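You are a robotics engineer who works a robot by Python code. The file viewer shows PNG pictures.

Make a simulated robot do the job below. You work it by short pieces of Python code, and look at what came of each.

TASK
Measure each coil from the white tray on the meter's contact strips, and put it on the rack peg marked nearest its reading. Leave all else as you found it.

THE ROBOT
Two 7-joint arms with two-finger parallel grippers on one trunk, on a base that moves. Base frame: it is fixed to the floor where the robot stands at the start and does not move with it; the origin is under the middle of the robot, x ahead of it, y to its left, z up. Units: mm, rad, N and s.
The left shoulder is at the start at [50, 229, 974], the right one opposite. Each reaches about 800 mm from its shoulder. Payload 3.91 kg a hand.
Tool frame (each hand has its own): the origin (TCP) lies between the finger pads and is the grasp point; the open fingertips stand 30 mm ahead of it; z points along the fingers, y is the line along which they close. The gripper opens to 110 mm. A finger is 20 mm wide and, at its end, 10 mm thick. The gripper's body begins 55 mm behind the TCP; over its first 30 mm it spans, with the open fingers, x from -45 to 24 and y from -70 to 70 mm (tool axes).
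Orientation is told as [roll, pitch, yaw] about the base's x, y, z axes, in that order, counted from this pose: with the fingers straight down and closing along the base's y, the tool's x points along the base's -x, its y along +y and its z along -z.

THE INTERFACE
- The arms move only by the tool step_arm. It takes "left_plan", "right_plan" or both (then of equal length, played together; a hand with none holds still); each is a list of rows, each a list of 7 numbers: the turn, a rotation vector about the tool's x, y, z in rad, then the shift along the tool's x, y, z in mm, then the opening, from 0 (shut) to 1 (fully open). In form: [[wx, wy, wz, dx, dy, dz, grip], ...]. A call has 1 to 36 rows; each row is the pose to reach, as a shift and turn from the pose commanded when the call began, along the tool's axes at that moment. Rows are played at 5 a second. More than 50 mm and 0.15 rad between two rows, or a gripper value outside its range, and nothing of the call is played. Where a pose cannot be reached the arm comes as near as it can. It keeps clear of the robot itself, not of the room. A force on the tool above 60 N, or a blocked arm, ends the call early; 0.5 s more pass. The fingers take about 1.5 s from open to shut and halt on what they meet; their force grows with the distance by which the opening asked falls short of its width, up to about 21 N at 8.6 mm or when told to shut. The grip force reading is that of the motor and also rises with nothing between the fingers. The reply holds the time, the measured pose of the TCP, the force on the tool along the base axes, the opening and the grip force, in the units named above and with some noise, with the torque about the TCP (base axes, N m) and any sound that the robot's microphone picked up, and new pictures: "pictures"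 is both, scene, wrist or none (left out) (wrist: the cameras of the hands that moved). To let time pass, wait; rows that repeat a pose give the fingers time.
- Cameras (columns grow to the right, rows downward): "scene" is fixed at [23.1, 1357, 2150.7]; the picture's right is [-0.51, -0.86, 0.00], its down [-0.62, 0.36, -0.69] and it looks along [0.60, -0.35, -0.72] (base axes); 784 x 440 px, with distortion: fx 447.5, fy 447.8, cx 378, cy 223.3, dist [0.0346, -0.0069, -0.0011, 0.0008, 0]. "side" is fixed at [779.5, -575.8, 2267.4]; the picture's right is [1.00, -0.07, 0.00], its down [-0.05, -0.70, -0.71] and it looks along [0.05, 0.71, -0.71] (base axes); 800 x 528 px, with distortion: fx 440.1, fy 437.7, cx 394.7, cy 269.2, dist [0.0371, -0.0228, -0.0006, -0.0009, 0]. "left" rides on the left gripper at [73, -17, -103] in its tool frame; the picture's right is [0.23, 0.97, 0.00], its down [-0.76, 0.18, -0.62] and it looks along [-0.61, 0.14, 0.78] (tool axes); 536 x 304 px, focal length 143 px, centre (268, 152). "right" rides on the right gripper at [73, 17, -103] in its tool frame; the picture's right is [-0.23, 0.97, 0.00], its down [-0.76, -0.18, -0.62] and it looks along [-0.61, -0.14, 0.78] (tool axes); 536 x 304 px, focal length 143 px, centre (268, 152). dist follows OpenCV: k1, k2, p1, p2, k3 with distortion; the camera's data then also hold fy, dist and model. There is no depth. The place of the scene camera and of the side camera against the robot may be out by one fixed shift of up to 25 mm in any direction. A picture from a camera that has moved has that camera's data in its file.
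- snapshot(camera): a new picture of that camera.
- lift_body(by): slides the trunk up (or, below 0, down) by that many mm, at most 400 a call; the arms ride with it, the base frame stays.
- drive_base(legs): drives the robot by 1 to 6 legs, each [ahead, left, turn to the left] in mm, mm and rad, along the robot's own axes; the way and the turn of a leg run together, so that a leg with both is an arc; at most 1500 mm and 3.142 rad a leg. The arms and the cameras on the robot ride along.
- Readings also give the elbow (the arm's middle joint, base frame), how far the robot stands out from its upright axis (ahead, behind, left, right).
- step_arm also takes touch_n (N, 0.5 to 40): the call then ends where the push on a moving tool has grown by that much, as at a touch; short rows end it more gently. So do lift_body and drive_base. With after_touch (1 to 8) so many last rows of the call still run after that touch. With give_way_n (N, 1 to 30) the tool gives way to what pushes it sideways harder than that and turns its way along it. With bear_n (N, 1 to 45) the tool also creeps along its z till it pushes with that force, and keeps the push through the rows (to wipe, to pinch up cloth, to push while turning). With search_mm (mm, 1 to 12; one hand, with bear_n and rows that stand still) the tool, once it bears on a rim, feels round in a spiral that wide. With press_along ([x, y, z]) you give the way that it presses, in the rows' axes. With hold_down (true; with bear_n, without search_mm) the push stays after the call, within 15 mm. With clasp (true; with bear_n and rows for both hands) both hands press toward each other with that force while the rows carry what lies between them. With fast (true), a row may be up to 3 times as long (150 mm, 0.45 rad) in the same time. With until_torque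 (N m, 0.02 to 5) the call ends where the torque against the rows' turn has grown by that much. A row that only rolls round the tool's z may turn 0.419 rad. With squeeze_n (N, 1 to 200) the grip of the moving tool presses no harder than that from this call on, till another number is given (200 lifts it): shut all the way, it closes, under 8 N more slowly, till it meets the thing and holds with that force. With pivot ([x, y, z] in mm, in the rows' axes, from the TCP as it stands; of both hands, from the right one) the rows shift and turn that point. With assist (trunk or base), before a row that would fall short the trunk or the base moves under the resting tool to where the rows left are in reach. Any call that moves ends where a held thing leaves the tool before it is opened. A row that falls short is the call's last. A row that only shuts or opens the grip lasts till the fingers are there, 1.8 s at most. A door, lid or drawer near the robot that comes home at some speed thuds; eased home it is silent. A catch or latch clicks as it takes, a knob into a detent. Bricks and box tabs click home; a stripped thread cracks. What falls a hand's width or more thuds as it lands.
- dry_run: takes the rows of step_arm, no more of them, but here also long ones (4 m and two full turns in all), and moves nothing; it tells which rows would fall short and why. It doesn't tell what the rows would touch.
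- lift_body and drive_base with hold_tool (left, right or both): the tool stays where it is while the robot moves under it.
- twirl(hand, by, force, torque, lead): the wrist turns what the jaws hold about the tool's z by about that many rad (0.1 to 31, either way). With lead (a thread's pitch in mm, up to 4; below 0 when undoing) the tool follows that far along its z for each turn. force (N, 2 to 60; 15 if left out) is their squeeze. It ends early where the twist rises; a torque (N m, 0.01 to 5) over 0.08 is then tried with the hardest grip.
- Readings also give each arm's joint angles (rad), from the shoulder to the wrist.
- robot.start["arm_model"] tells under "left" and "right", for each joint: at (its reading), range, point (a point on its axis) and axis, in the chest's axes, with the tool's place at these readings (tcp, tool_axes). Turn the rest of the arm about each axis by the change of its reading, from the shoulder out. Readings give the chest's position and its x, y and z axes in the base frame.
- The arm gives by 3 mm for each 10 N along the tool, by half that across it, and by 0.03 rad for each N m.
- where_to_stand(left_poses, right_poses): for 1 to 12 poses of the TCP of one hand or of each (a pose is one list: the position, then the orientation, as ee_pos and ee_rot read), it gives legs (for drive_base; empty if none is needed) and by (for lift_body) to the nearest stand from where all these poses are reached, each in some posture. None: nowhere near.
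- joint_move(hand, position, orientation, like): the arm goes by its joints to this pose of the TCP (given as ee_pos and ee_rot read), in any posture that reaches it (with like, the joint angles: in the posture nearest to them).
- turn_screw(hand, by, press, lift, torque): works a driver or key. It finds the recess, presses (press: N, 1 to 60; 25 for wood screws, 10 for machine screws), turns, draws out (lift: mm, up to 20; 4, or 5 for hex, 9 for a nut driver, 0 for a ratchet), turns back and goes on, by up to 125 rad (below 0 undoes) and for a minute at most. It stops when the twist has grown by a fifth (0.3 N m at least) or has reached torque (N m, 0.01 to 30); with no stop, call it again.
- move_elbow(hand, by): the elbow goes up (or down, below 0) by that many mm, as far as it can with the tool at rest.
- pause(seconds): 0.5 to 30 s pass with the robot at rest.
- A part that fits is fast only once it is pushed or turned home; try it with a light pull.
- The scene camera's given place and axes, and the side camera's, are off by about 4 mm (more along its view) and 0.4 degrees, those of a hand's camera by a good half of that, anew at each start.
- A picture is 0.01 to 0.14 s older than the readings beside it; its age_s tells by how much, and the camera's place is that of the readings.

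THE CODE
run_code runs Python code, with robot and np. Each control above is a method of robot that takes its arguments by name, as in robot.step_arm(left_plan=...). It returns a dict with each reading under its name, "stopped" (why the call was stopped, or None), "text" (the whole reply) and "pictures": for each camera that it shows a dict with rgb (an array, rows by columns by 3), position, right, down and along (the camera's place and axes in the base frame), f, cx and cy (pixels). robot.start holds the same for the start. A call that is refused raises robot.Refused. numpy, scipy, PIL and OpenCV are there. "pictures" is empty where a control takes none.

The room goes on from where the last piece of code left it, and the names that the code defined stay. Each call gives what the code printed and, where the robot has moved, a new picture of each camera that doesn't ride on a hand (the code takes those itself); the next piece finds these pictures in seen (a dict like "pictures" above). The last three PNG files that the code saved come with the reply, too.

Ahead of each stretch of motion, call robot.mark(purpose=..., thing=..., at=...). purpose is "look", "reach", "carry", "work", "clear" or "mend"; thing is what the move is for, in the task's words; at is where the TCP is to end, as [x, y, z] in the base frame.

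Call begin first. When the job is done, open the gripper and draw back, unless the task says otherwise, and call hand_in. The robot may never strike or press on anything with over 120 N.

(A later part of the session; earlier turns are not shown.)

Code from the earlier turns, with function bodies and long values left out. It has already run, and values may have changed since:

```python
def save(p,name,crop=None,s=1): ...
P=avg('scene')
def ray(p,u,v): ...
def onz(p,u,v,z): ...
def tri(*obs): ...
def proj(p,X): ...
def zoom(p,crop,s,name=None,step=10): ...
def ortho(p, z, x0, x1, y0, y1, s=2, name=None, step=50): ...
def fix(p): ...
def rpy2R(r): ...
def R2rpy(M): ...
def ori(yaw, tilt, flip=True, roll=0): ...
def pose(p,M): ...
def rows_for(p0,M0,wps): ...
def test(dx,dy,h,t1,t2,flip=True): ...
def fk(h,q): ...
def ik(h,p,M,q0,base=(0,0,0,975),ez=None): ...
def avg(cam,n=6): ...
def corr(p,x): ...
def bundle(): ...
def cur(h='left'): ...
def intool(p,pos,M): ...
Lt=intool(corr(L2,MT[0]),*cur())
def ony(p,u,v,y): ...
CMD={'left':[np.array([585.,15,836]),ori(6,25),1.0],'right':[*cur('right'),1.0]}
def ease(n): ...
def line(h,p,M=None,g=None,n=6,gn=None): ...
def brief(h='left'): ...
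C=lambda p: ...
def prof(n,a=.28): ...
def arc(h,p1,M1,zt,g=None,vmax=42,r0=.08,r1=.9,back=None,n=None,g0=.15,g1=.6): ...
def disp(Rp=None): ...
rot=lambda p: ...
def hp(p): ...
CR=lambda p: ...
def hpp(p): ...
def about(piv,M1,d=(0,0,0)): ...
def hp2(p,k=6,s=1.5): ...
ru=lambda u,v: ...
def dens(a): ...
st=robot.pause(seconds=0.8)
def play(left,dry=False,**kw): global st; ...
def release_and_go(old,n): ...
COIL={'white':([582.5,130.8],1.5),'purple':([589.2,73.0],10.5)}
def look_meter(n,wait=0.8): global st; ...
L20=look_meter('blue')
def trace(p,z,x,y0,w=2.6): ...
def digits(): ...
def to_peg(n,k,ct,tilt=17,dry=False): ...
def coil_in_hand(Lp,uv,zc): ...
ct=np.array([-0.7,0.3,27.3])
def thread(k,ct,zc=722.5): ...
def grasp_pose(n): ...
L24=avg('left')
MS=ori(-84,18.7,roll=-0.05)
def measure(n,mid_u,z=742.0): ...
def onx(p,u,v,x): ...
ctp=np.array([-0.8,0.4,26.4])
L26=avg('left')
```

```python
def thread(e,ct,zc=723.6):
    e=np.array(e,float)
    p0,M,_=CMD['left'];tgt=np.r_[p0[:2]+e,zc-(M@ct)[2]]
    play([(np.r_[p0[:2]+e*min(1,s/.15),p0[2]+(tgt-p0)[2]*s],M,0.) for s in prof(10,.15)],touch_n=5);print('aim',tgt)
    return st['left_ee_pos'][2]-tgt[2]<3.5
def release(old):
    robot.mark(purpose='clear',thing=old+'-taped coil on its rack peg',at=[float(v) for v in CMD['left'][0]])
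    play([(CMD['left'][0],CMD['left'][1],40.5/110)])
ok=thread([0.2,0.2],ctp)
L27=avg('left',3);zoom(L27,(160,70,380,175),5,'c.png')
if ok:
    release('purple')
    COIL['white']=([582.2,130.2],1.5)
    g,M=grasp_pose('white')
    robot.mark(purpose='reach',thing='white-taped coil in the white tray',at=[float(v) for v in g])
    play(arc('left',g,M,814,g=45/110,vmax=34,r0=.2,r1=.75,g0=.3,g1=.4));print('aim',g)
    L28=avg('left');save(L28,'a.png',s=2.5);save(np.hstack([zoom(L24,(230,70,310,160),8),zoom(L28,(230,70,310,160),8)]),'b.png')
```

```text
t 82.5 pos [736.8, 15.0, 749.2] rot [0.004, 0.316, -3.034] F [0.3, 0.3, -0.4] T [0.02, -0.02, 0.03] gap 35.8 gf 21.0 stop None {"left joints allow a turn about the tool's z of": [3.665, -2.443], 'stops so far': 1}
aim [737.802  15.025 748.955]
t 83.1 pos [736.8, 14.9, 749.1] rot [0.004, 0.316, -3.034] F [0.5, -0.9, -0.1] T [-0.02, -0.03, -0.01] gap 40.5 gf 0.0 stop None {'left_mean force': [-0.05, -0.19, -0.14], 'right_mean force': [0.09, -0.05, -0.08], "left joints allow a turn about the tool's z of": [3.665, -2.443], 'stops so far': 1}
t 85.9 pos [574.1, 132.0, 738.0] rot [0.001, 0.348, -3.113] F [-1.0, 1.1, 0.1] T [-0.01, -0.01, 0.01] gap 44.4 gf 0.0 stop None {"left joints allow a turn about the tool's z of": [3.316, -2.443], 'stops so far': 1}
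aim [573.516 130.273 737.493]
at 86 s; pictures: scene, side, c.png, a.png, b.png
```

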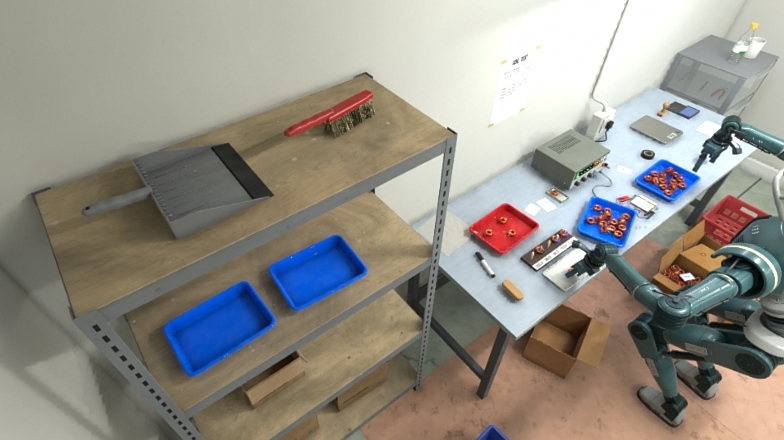

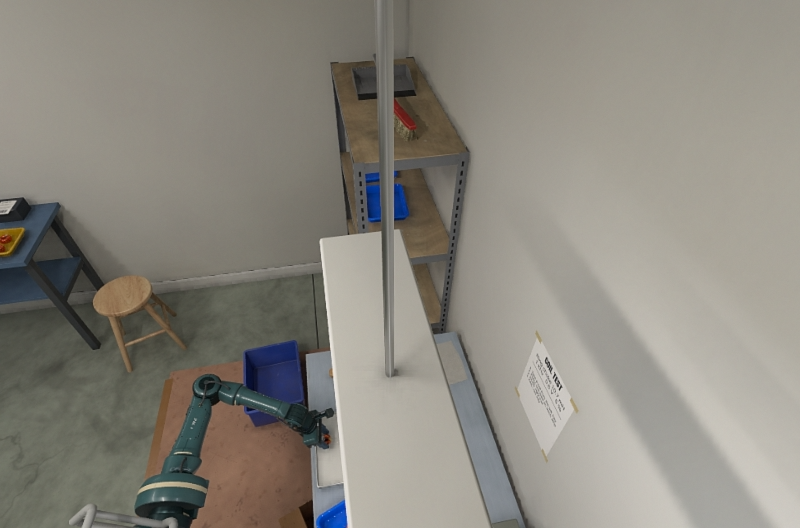

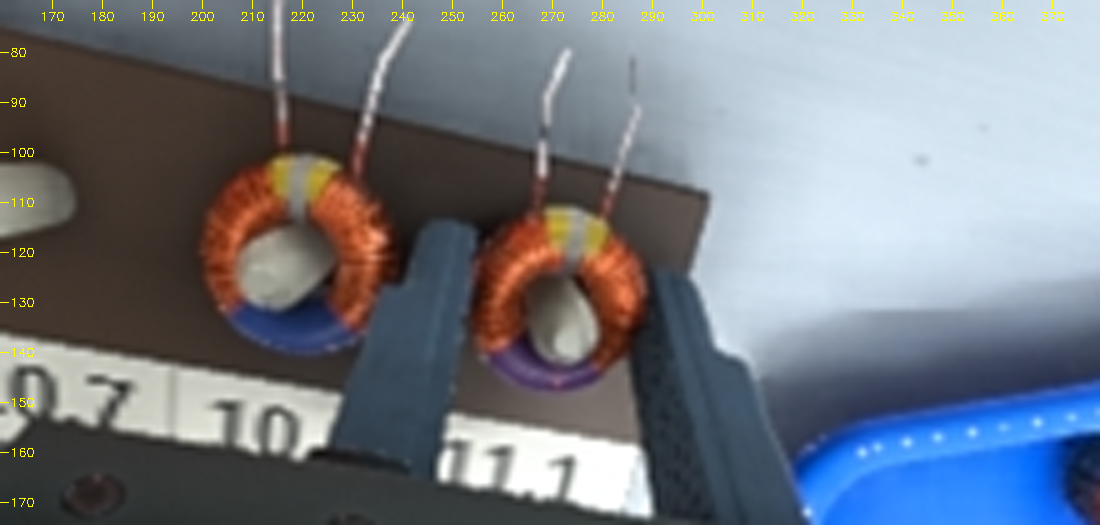

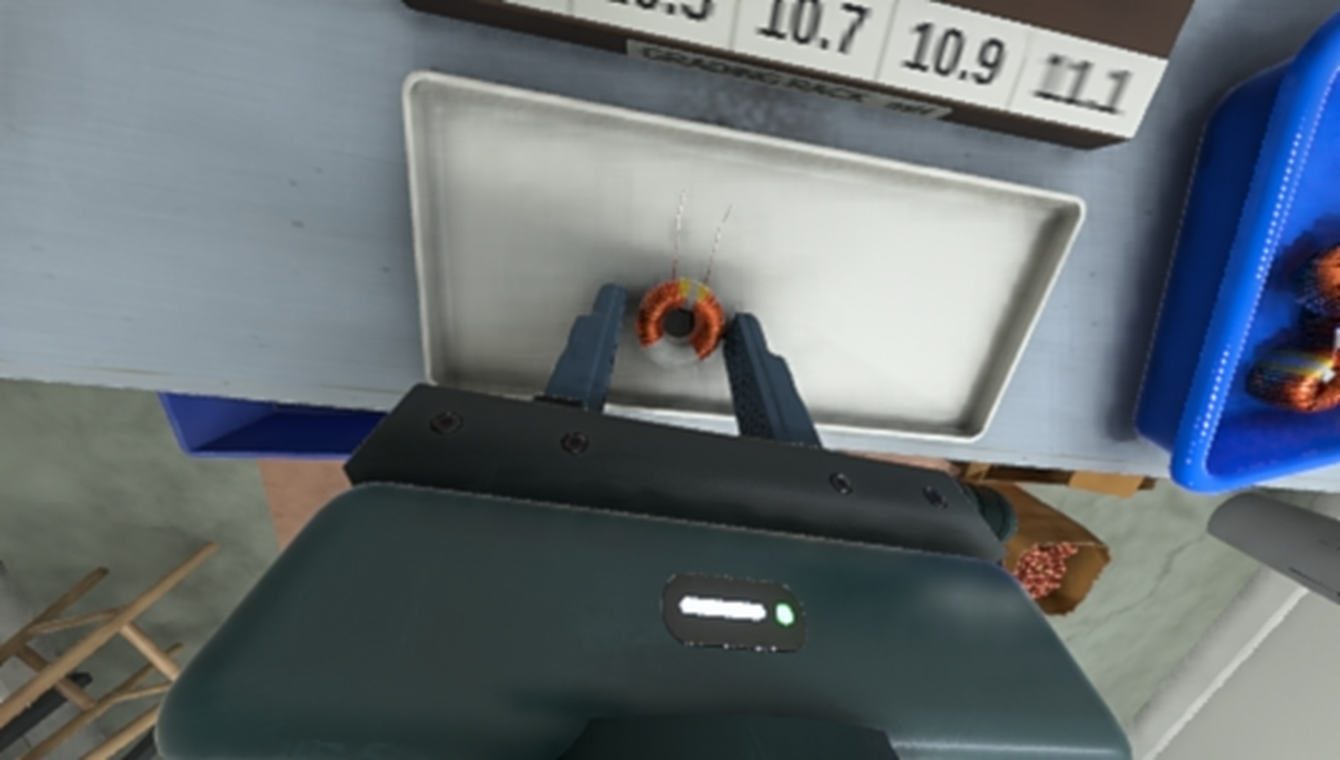

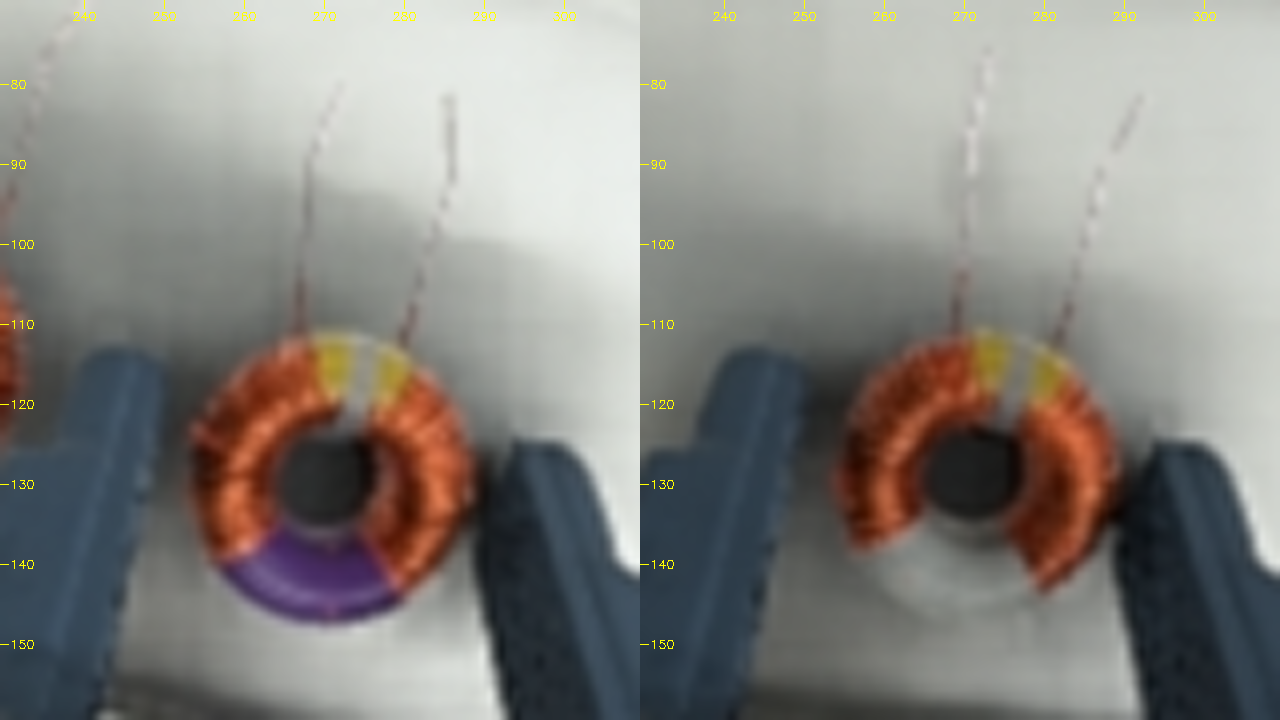

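```python
L29=measure('white',277.2,z=742.7)
```

```text
t 86.7 pos [574.2, 131.9, 737.8] rot [0.001, 0.348, -3.113] F [-0.1, 0.3, 0.2] T [0.02, -0.01, -0.01] gap 35.6 gf 21.3 stop None {'left_mean force': [-0.1, 0.27, 0.07], 'right_mean force': [-0.22, -0.21, 0.02], "left joints allow a turn about the tool's z of": [3.316, -2.443], 'stops so far': 1}
t 91.9 pos [701.7, -431.1, 747.4] rot [-0.004, 0.334, 1.677] F [0.4, 0.5, 8.9] T [-0.04, -0.03, -0.02] gap 35.7 gf 20.7 stop None {"left joints allow a turn about the tool's z of": [2.443, -3.491], 'stops so far': 1}
t 92.7 pos [701.8, -431.2, 747.4] rot [-0.002, 0.332, 1.677] F [-0.8, 1.9, 11.6] T [-0.05, -0.01, -0.03] gap 35.7 gf 20.7 stop None {'left_mean force': [-0.36, 1.66, 10.57], 'right_mean force': [0.27, -0.07, -0.09], 'stops so far': 1}
at 93 s; pictures: scene, side, b.png, c.png, d.png
```

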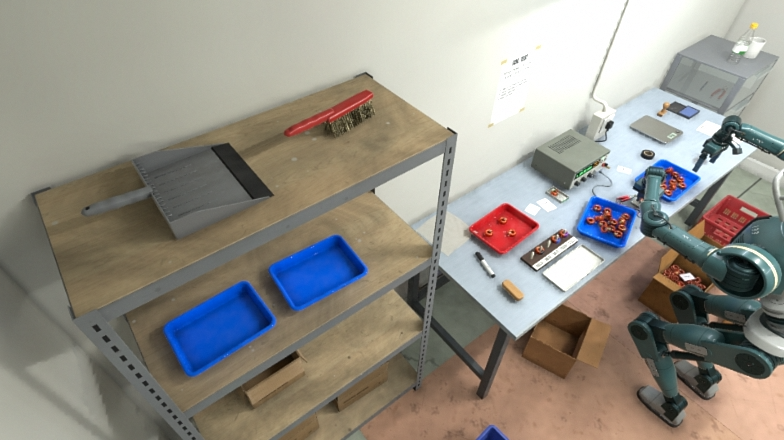

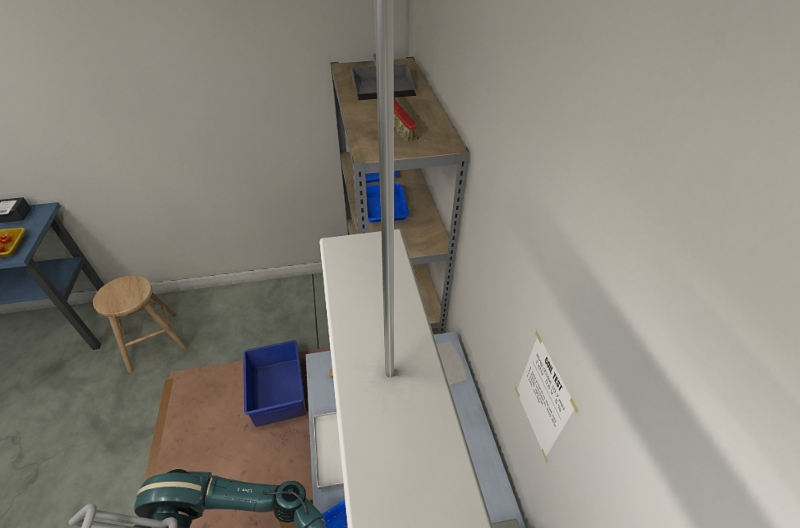

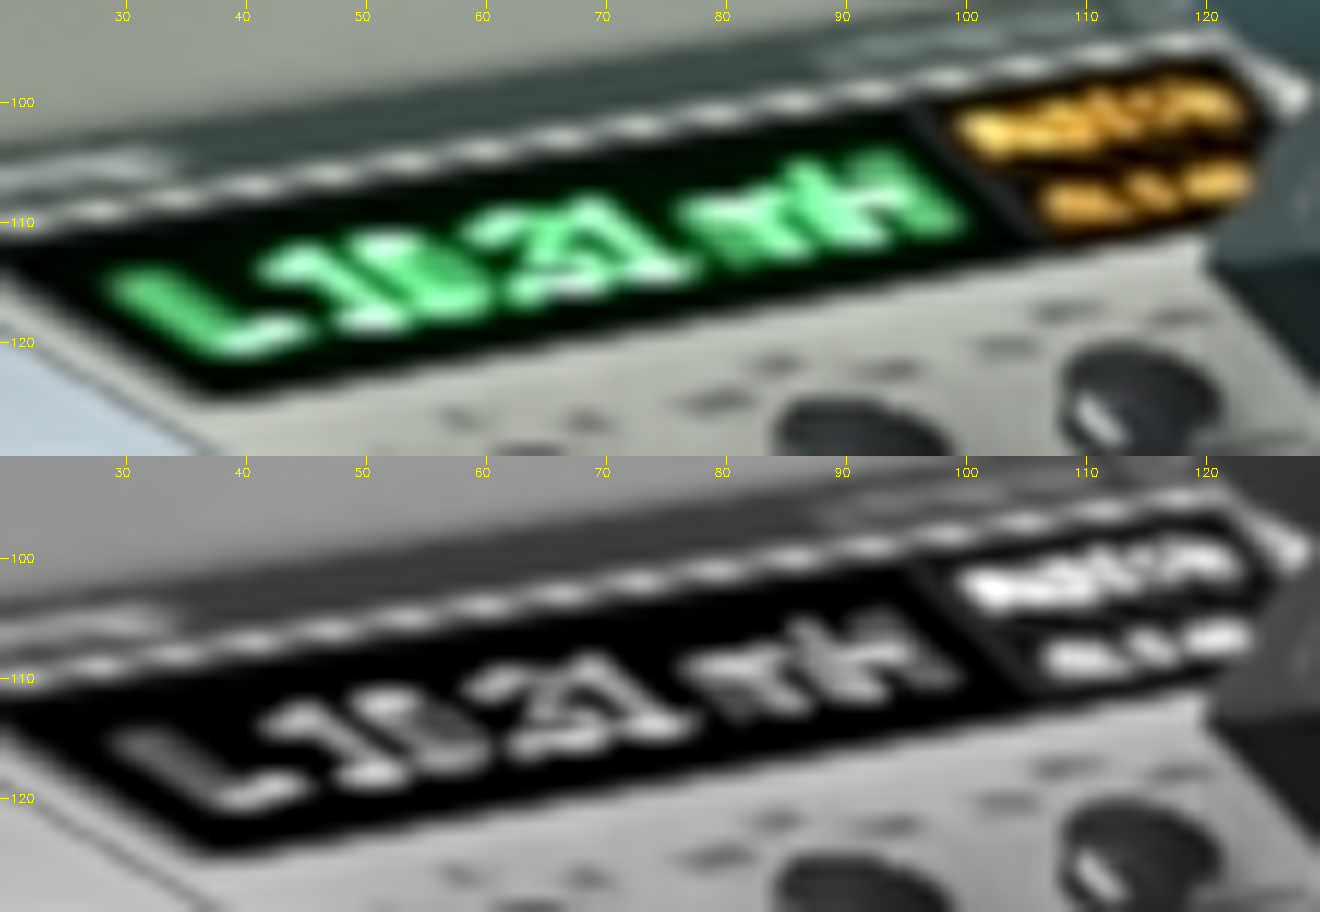

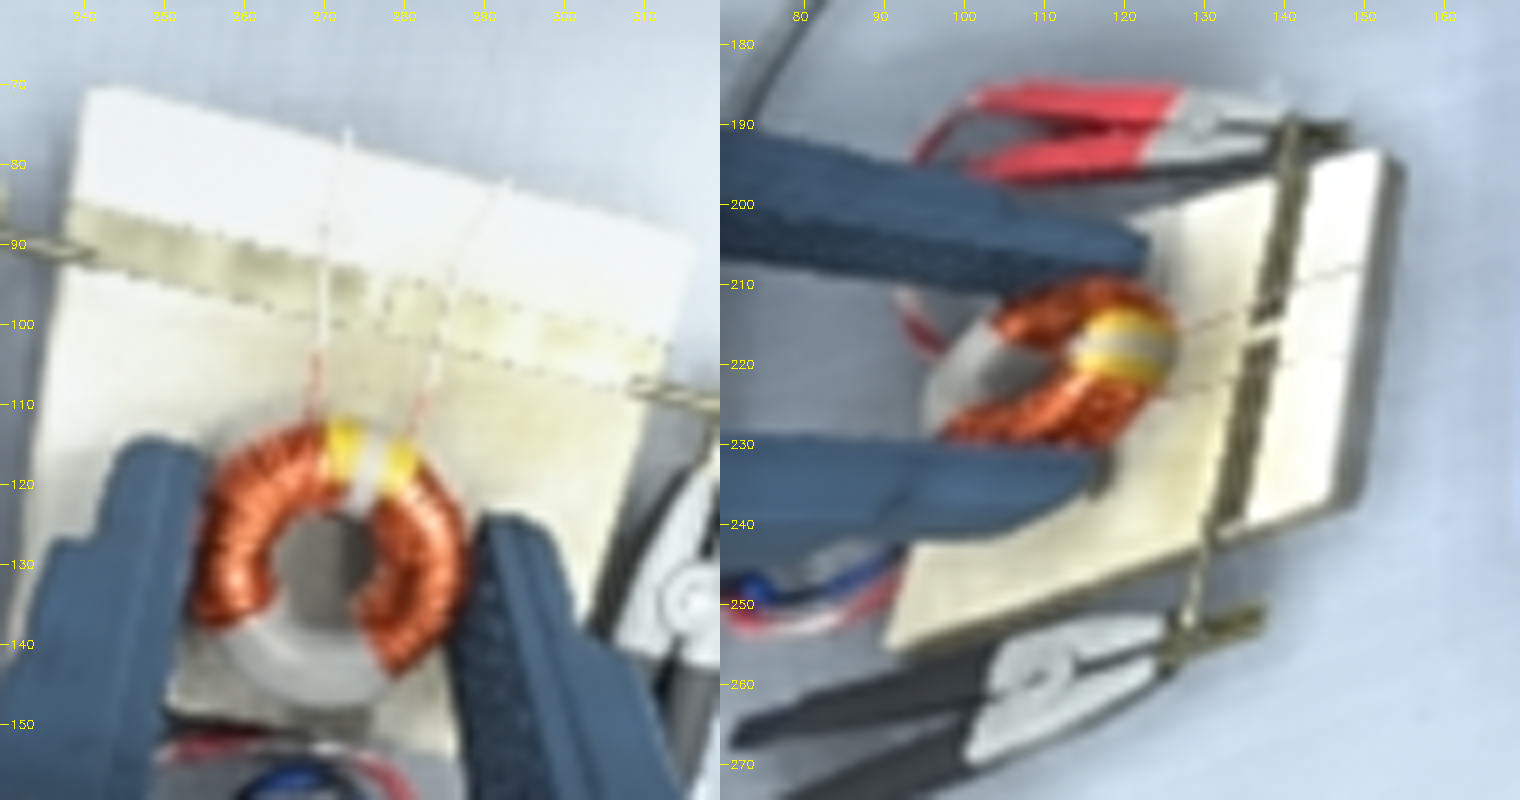

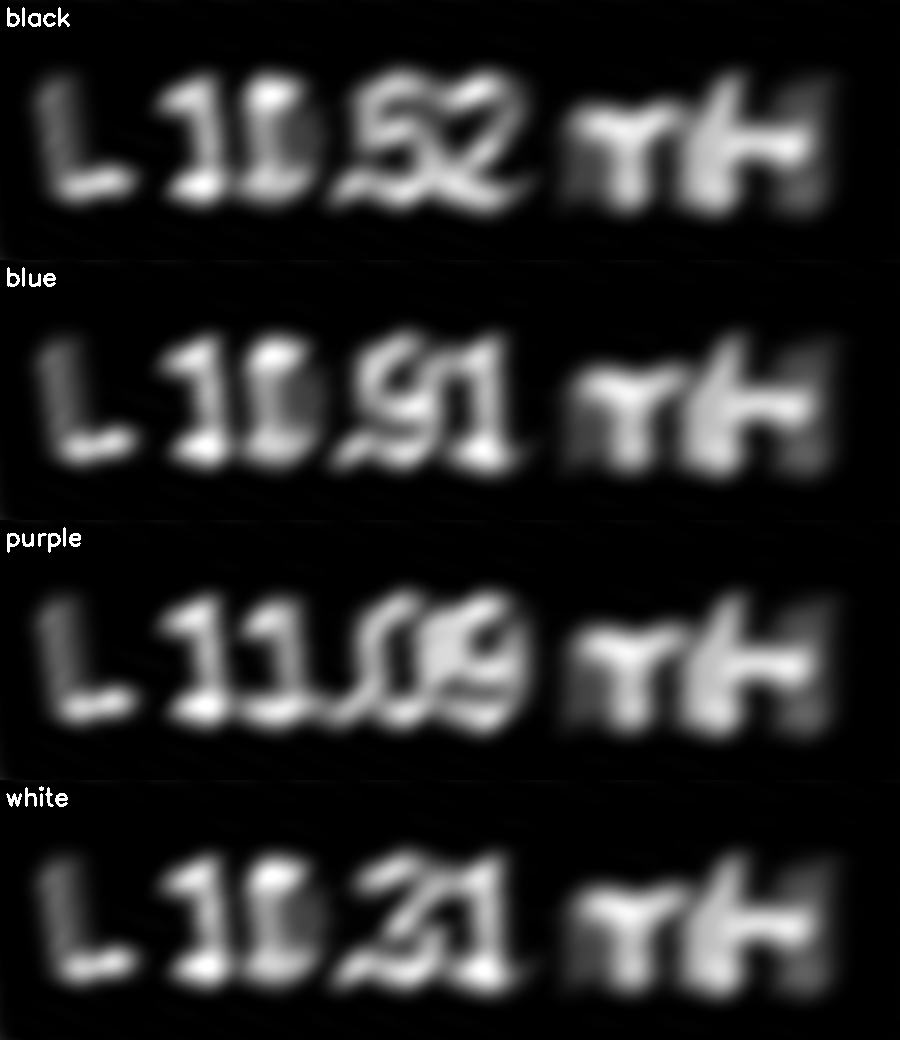

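```python
ctw=np.array([-0.7,0.4,26.5])
to_peg('white',1,ctw,tilt=18,dry=True)
to_peg('white',1,ctw,tilt=18)
L30=avg('left');save(L30,'a.png',s=2.5);ortho(C(L30),724,665,775,130,270,8,'b.png',10);print(C(L30)['position'])
save(np.hstack([zoom(p,(245,100,300,155),10) for p in (L26,L30)]),'c.png')
```

```text
every row is in reach
t 97.8 pos [715.1, 222.6, 798.1] rot [-0.007, 0.313, -3.043] F [0.3, -0.4, 0.0] T [-0.01, -0.03, 0.0] gap 35.7 gf 21.2 stop None {"left joints allow a turn about the tool's z of": [2.967, -2.967], 'stops so far': 1}
coil at [722.579 223.124 772.67 ] peg [721.5 222.9]
[747.672 243.273 918.527]
at 98 s; pictures: scene, side, a.png, b.png, c.png
```

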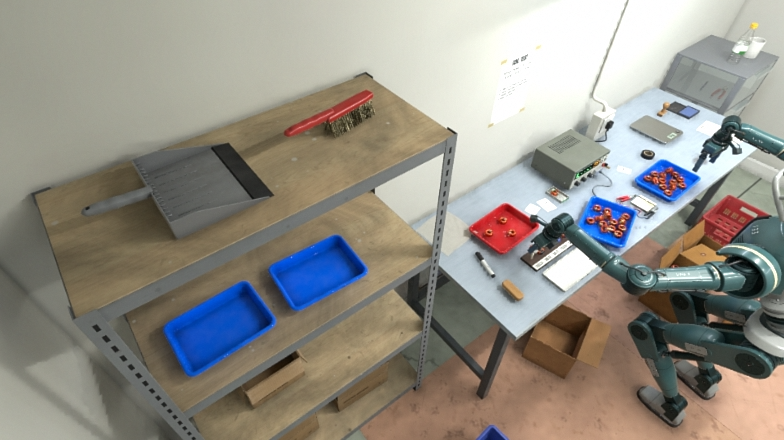

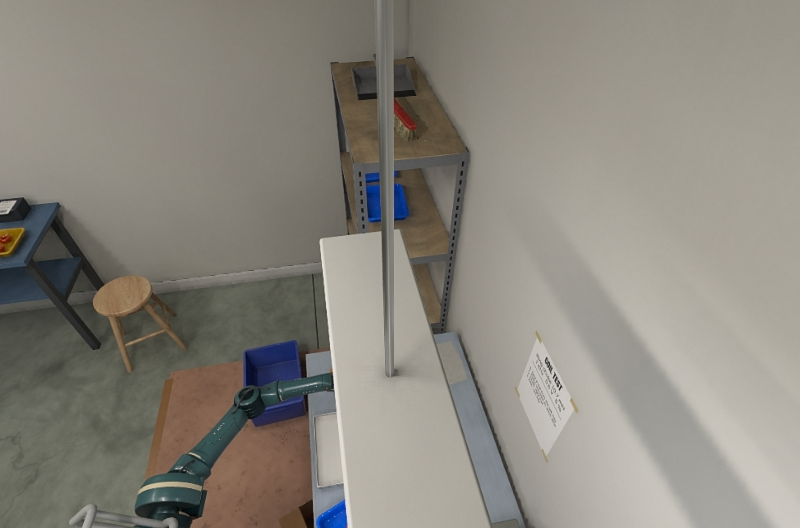

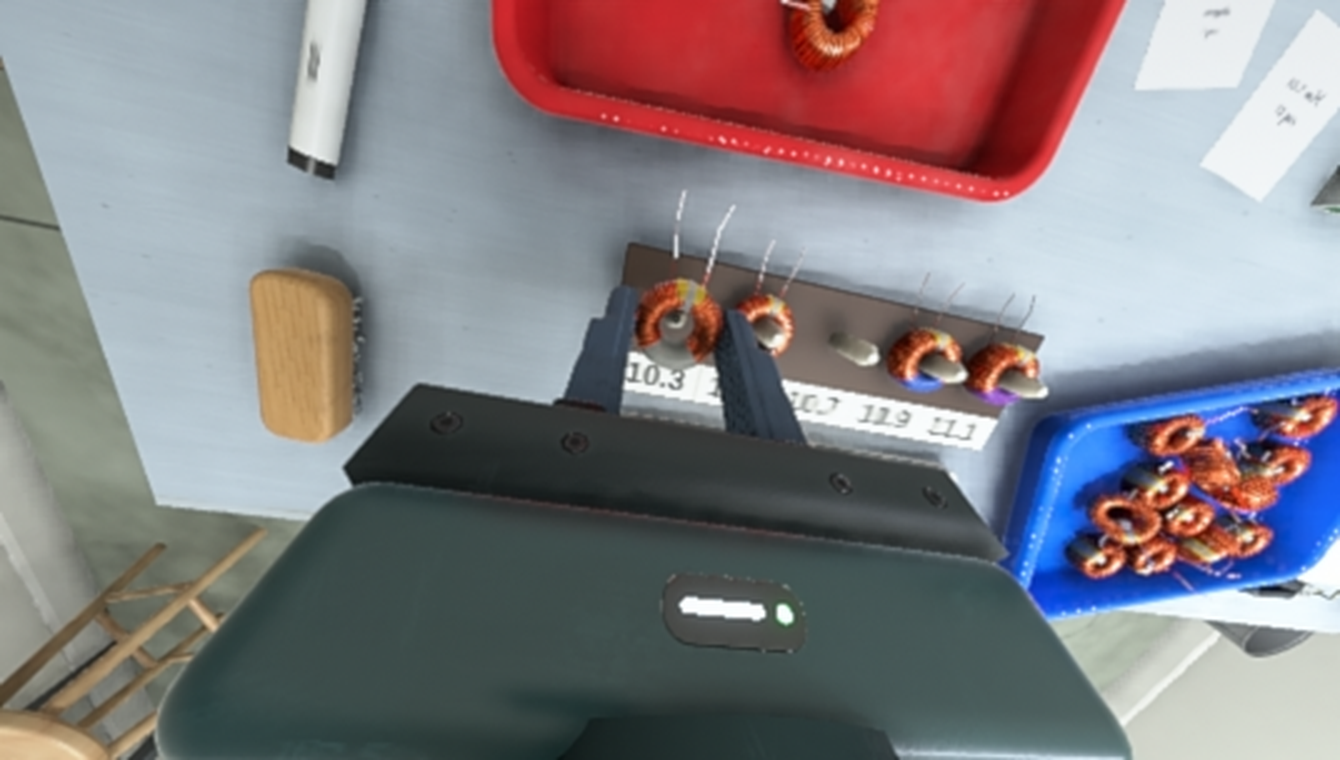

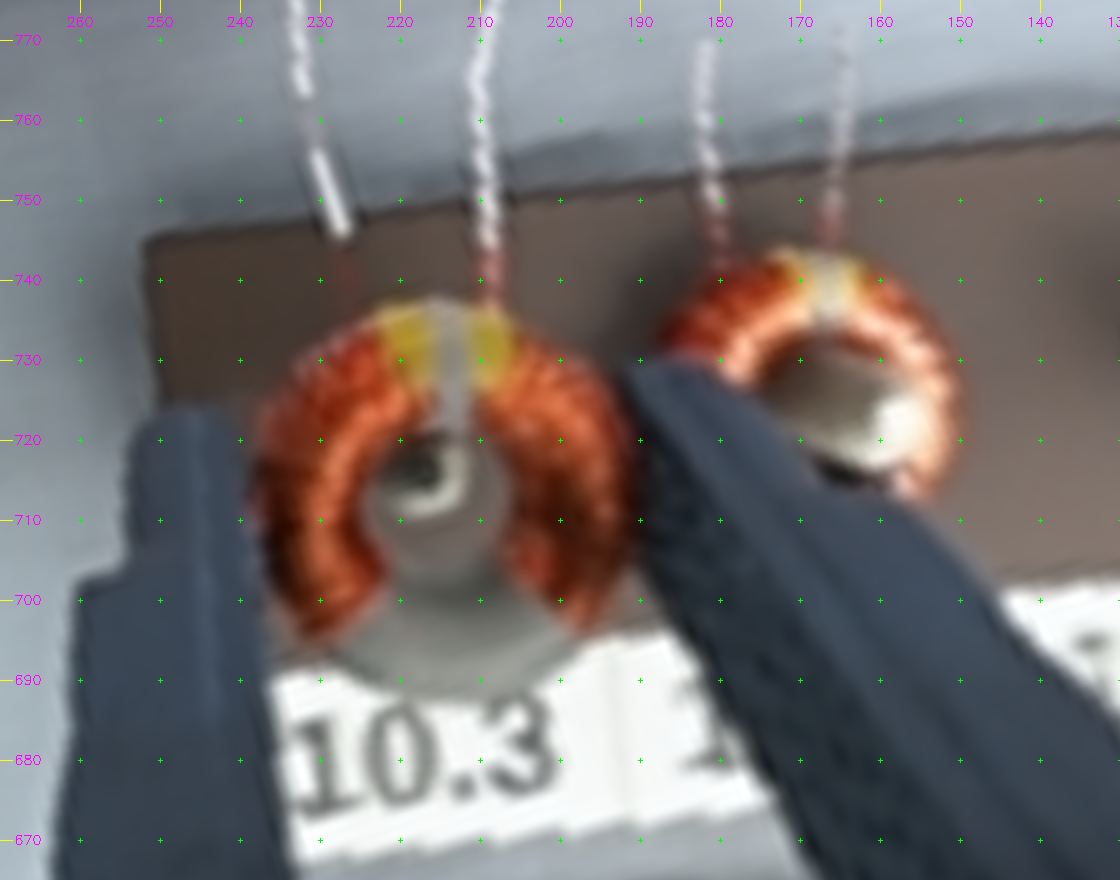

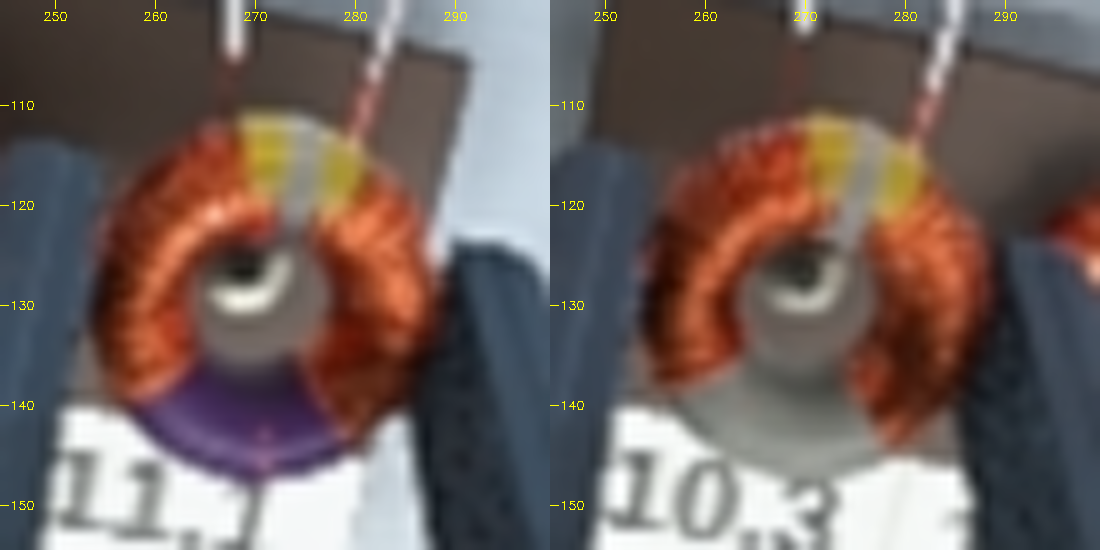

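```python
ok=thread([0.3,-0.2],ctw,zc=723.2)
L31=avg('left',3);zoom(L31,(160,70,380,175),5,'c.png')
if ok:
    release('white')
    p0,M,g0=CMD['left'];end=np.array([640,205,890.])
    cp=[p0,p0+[0,0,90],p0+[-10,0,125],end]
    wl=[]
    for s in prof(10):
        p=(1-s)**3*cp[0]+3*s*(1-s)**2*cp[1]+3*s*s*(1-s)*cp[2]+s**3*cp[3]
        wl.append((p,M,g0+(1-g0)*float(np.clip((s-.4)/.5,0,1))))
    robot.mark(purpose='clear',thing='rack with the four coils',at=[float(v) for v in end])
    play(wl)
    L32=avg('left');save(L32,'a.png',s=2.5)
    P2=avg('scene');save(np.vstack([zoom(p,(450,130,740,310),4) for p in (P,P2)]),'b.png')
```

```text
t 100.2 pos [715.7, 222.1, 749.5] rot [0.001, 0.317, -3.041] F [-0.2, 0.2, 0.4] T [-0.01, 0.02, 0.0] gap 35.7 gf 21.1 stop None {"left joints allow a turn about the tool's z of": [2.967, -2.967], 'stops so far': 1}
aim [715.076 222.311 748.619]
t 100.8 pos [715.6, 222.3, 749.4] rot [0.001, 0.317, -3.041] F [0.2, -0.5, 1.1] T [0.01, 0.0, 0.03] gap 40.2 gf 0.0 stop None {'left_mean force': [0.05, -0.25, 0.08], 'right_mean force': [-0.22, -0.22, -0.13], "left joints allow a turn about the tool's z of": [2.967, -2.967], 'stops so far': 1}
t 103.3 pos [640.1, 204.2, 890.3] rot [-0.004, 0.317, -3.039] F [-0.4, 0.2, -0.1] T [-0.02, -0.03, 0.01] gap 109.5 gf 0.1 stop None {"left joints allow a turn about the tool's z of": [3.142, -2.793], 'stops so far': 1}
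at 103 s; pictures: scene, side, c.png, a.png, b.png
```

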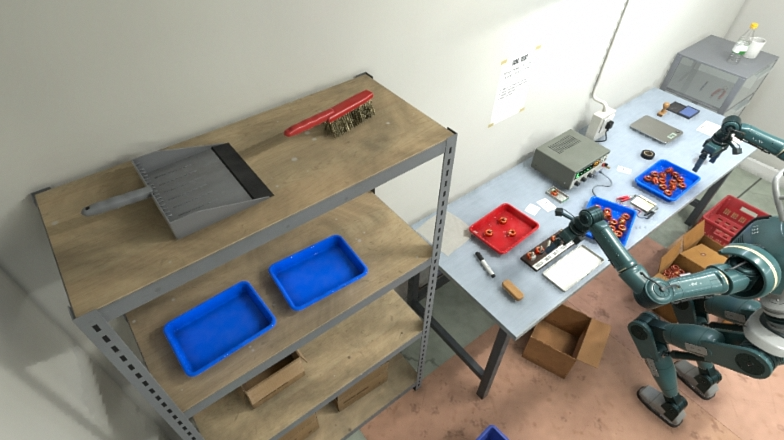

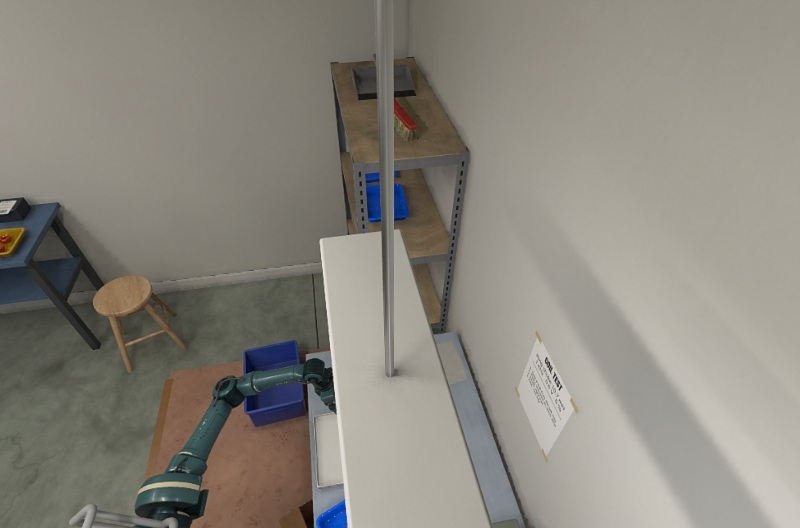

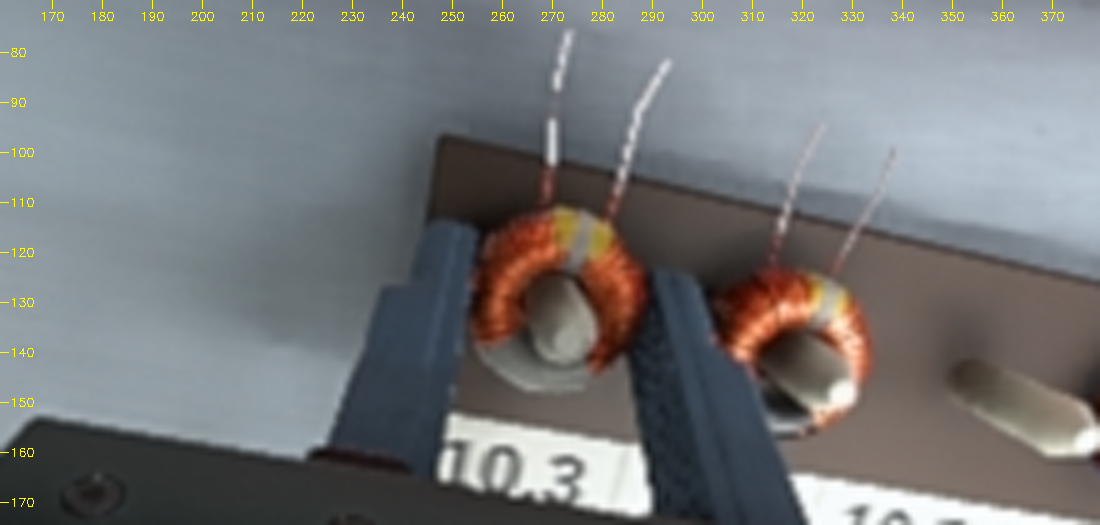

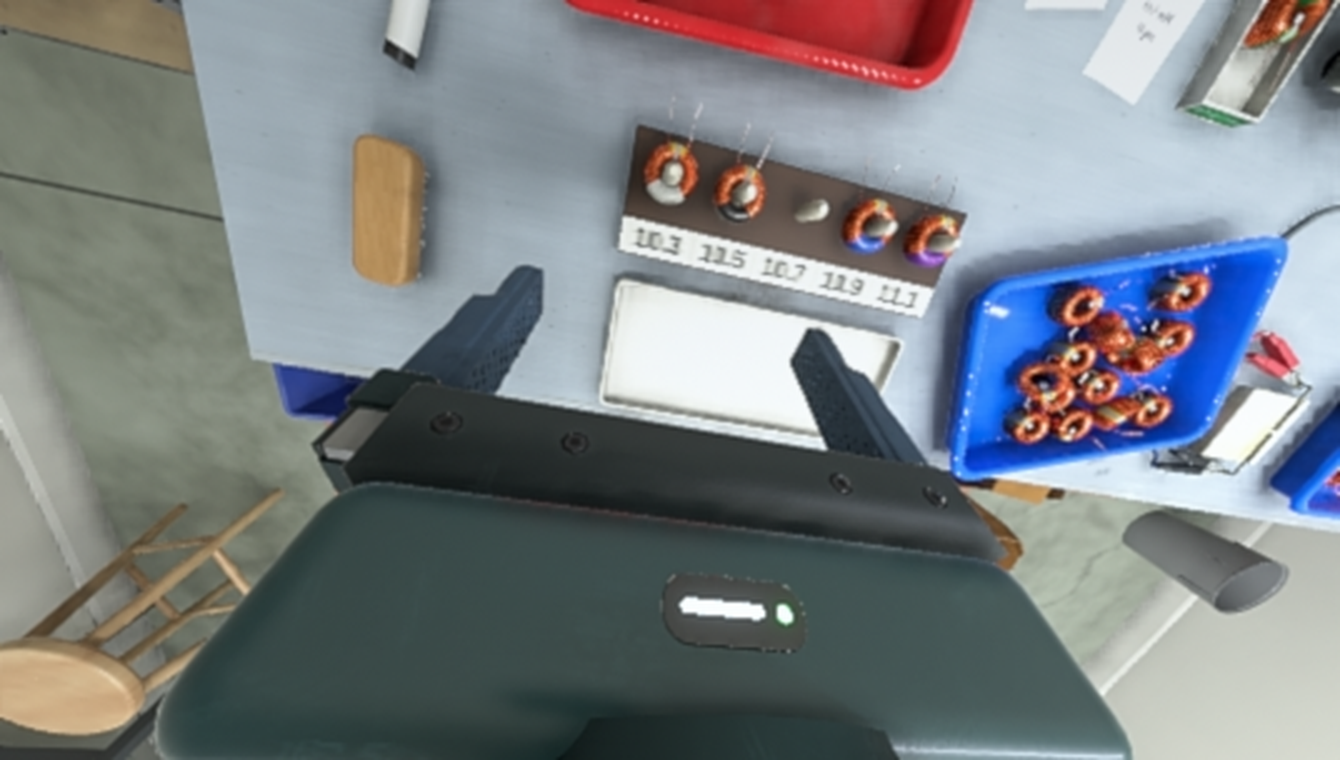

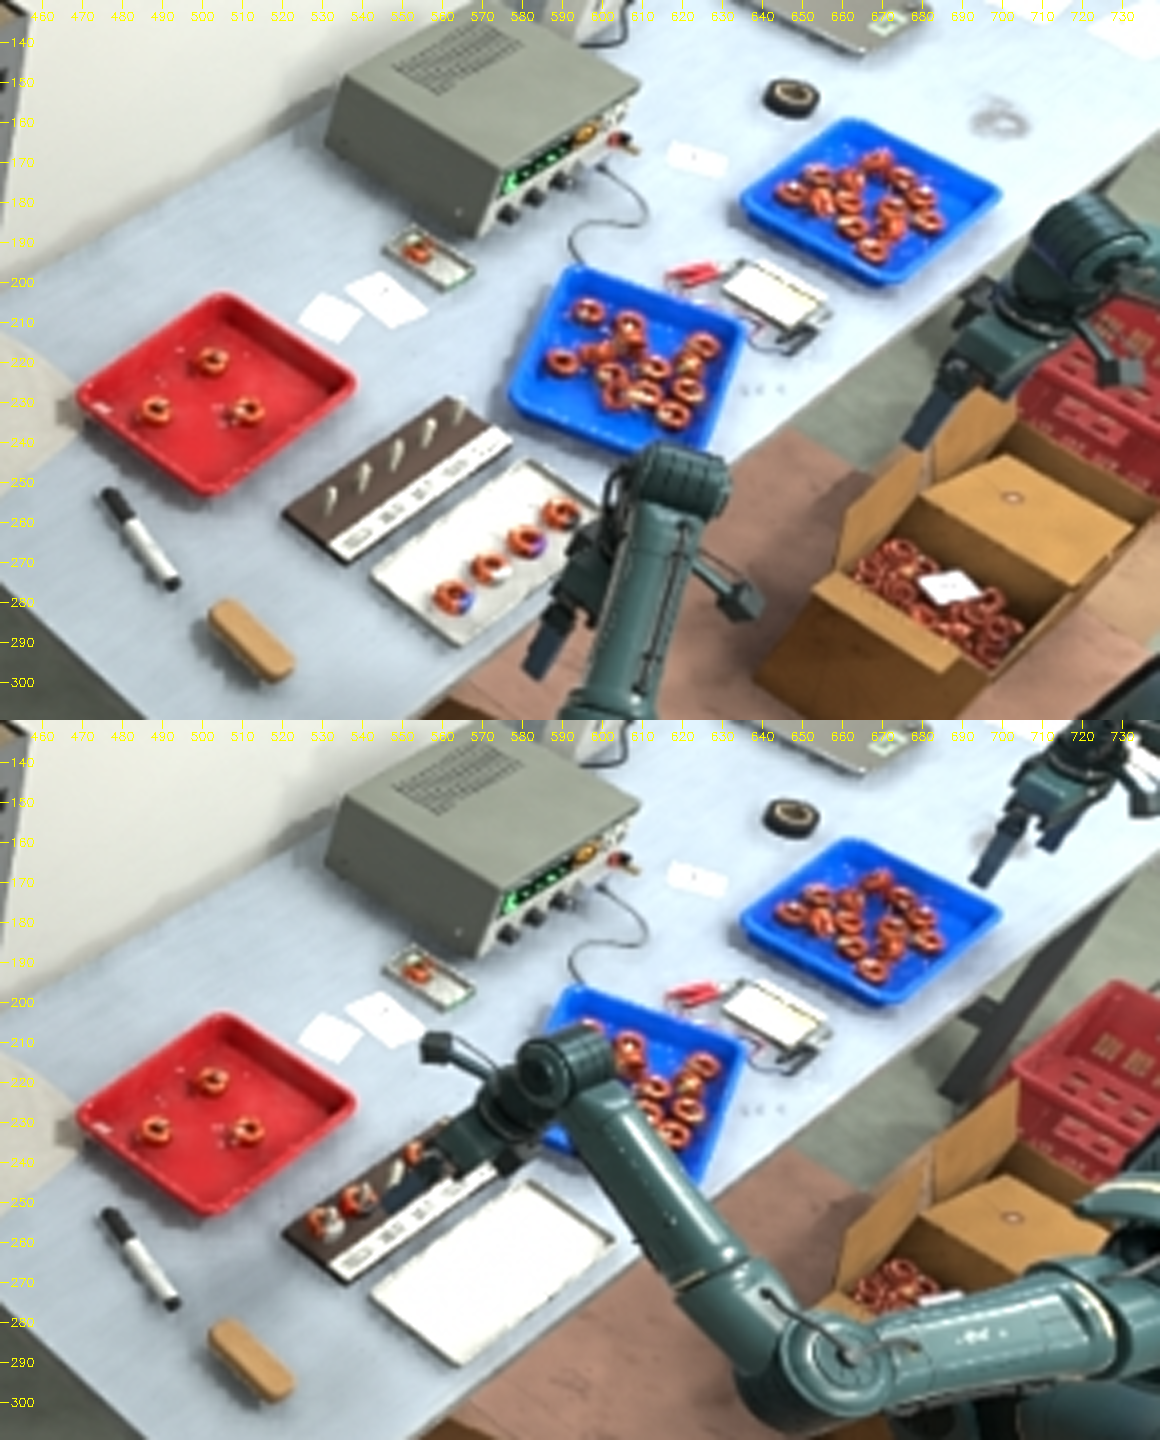

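Request:
hand_in()

```text
Handed in.
```

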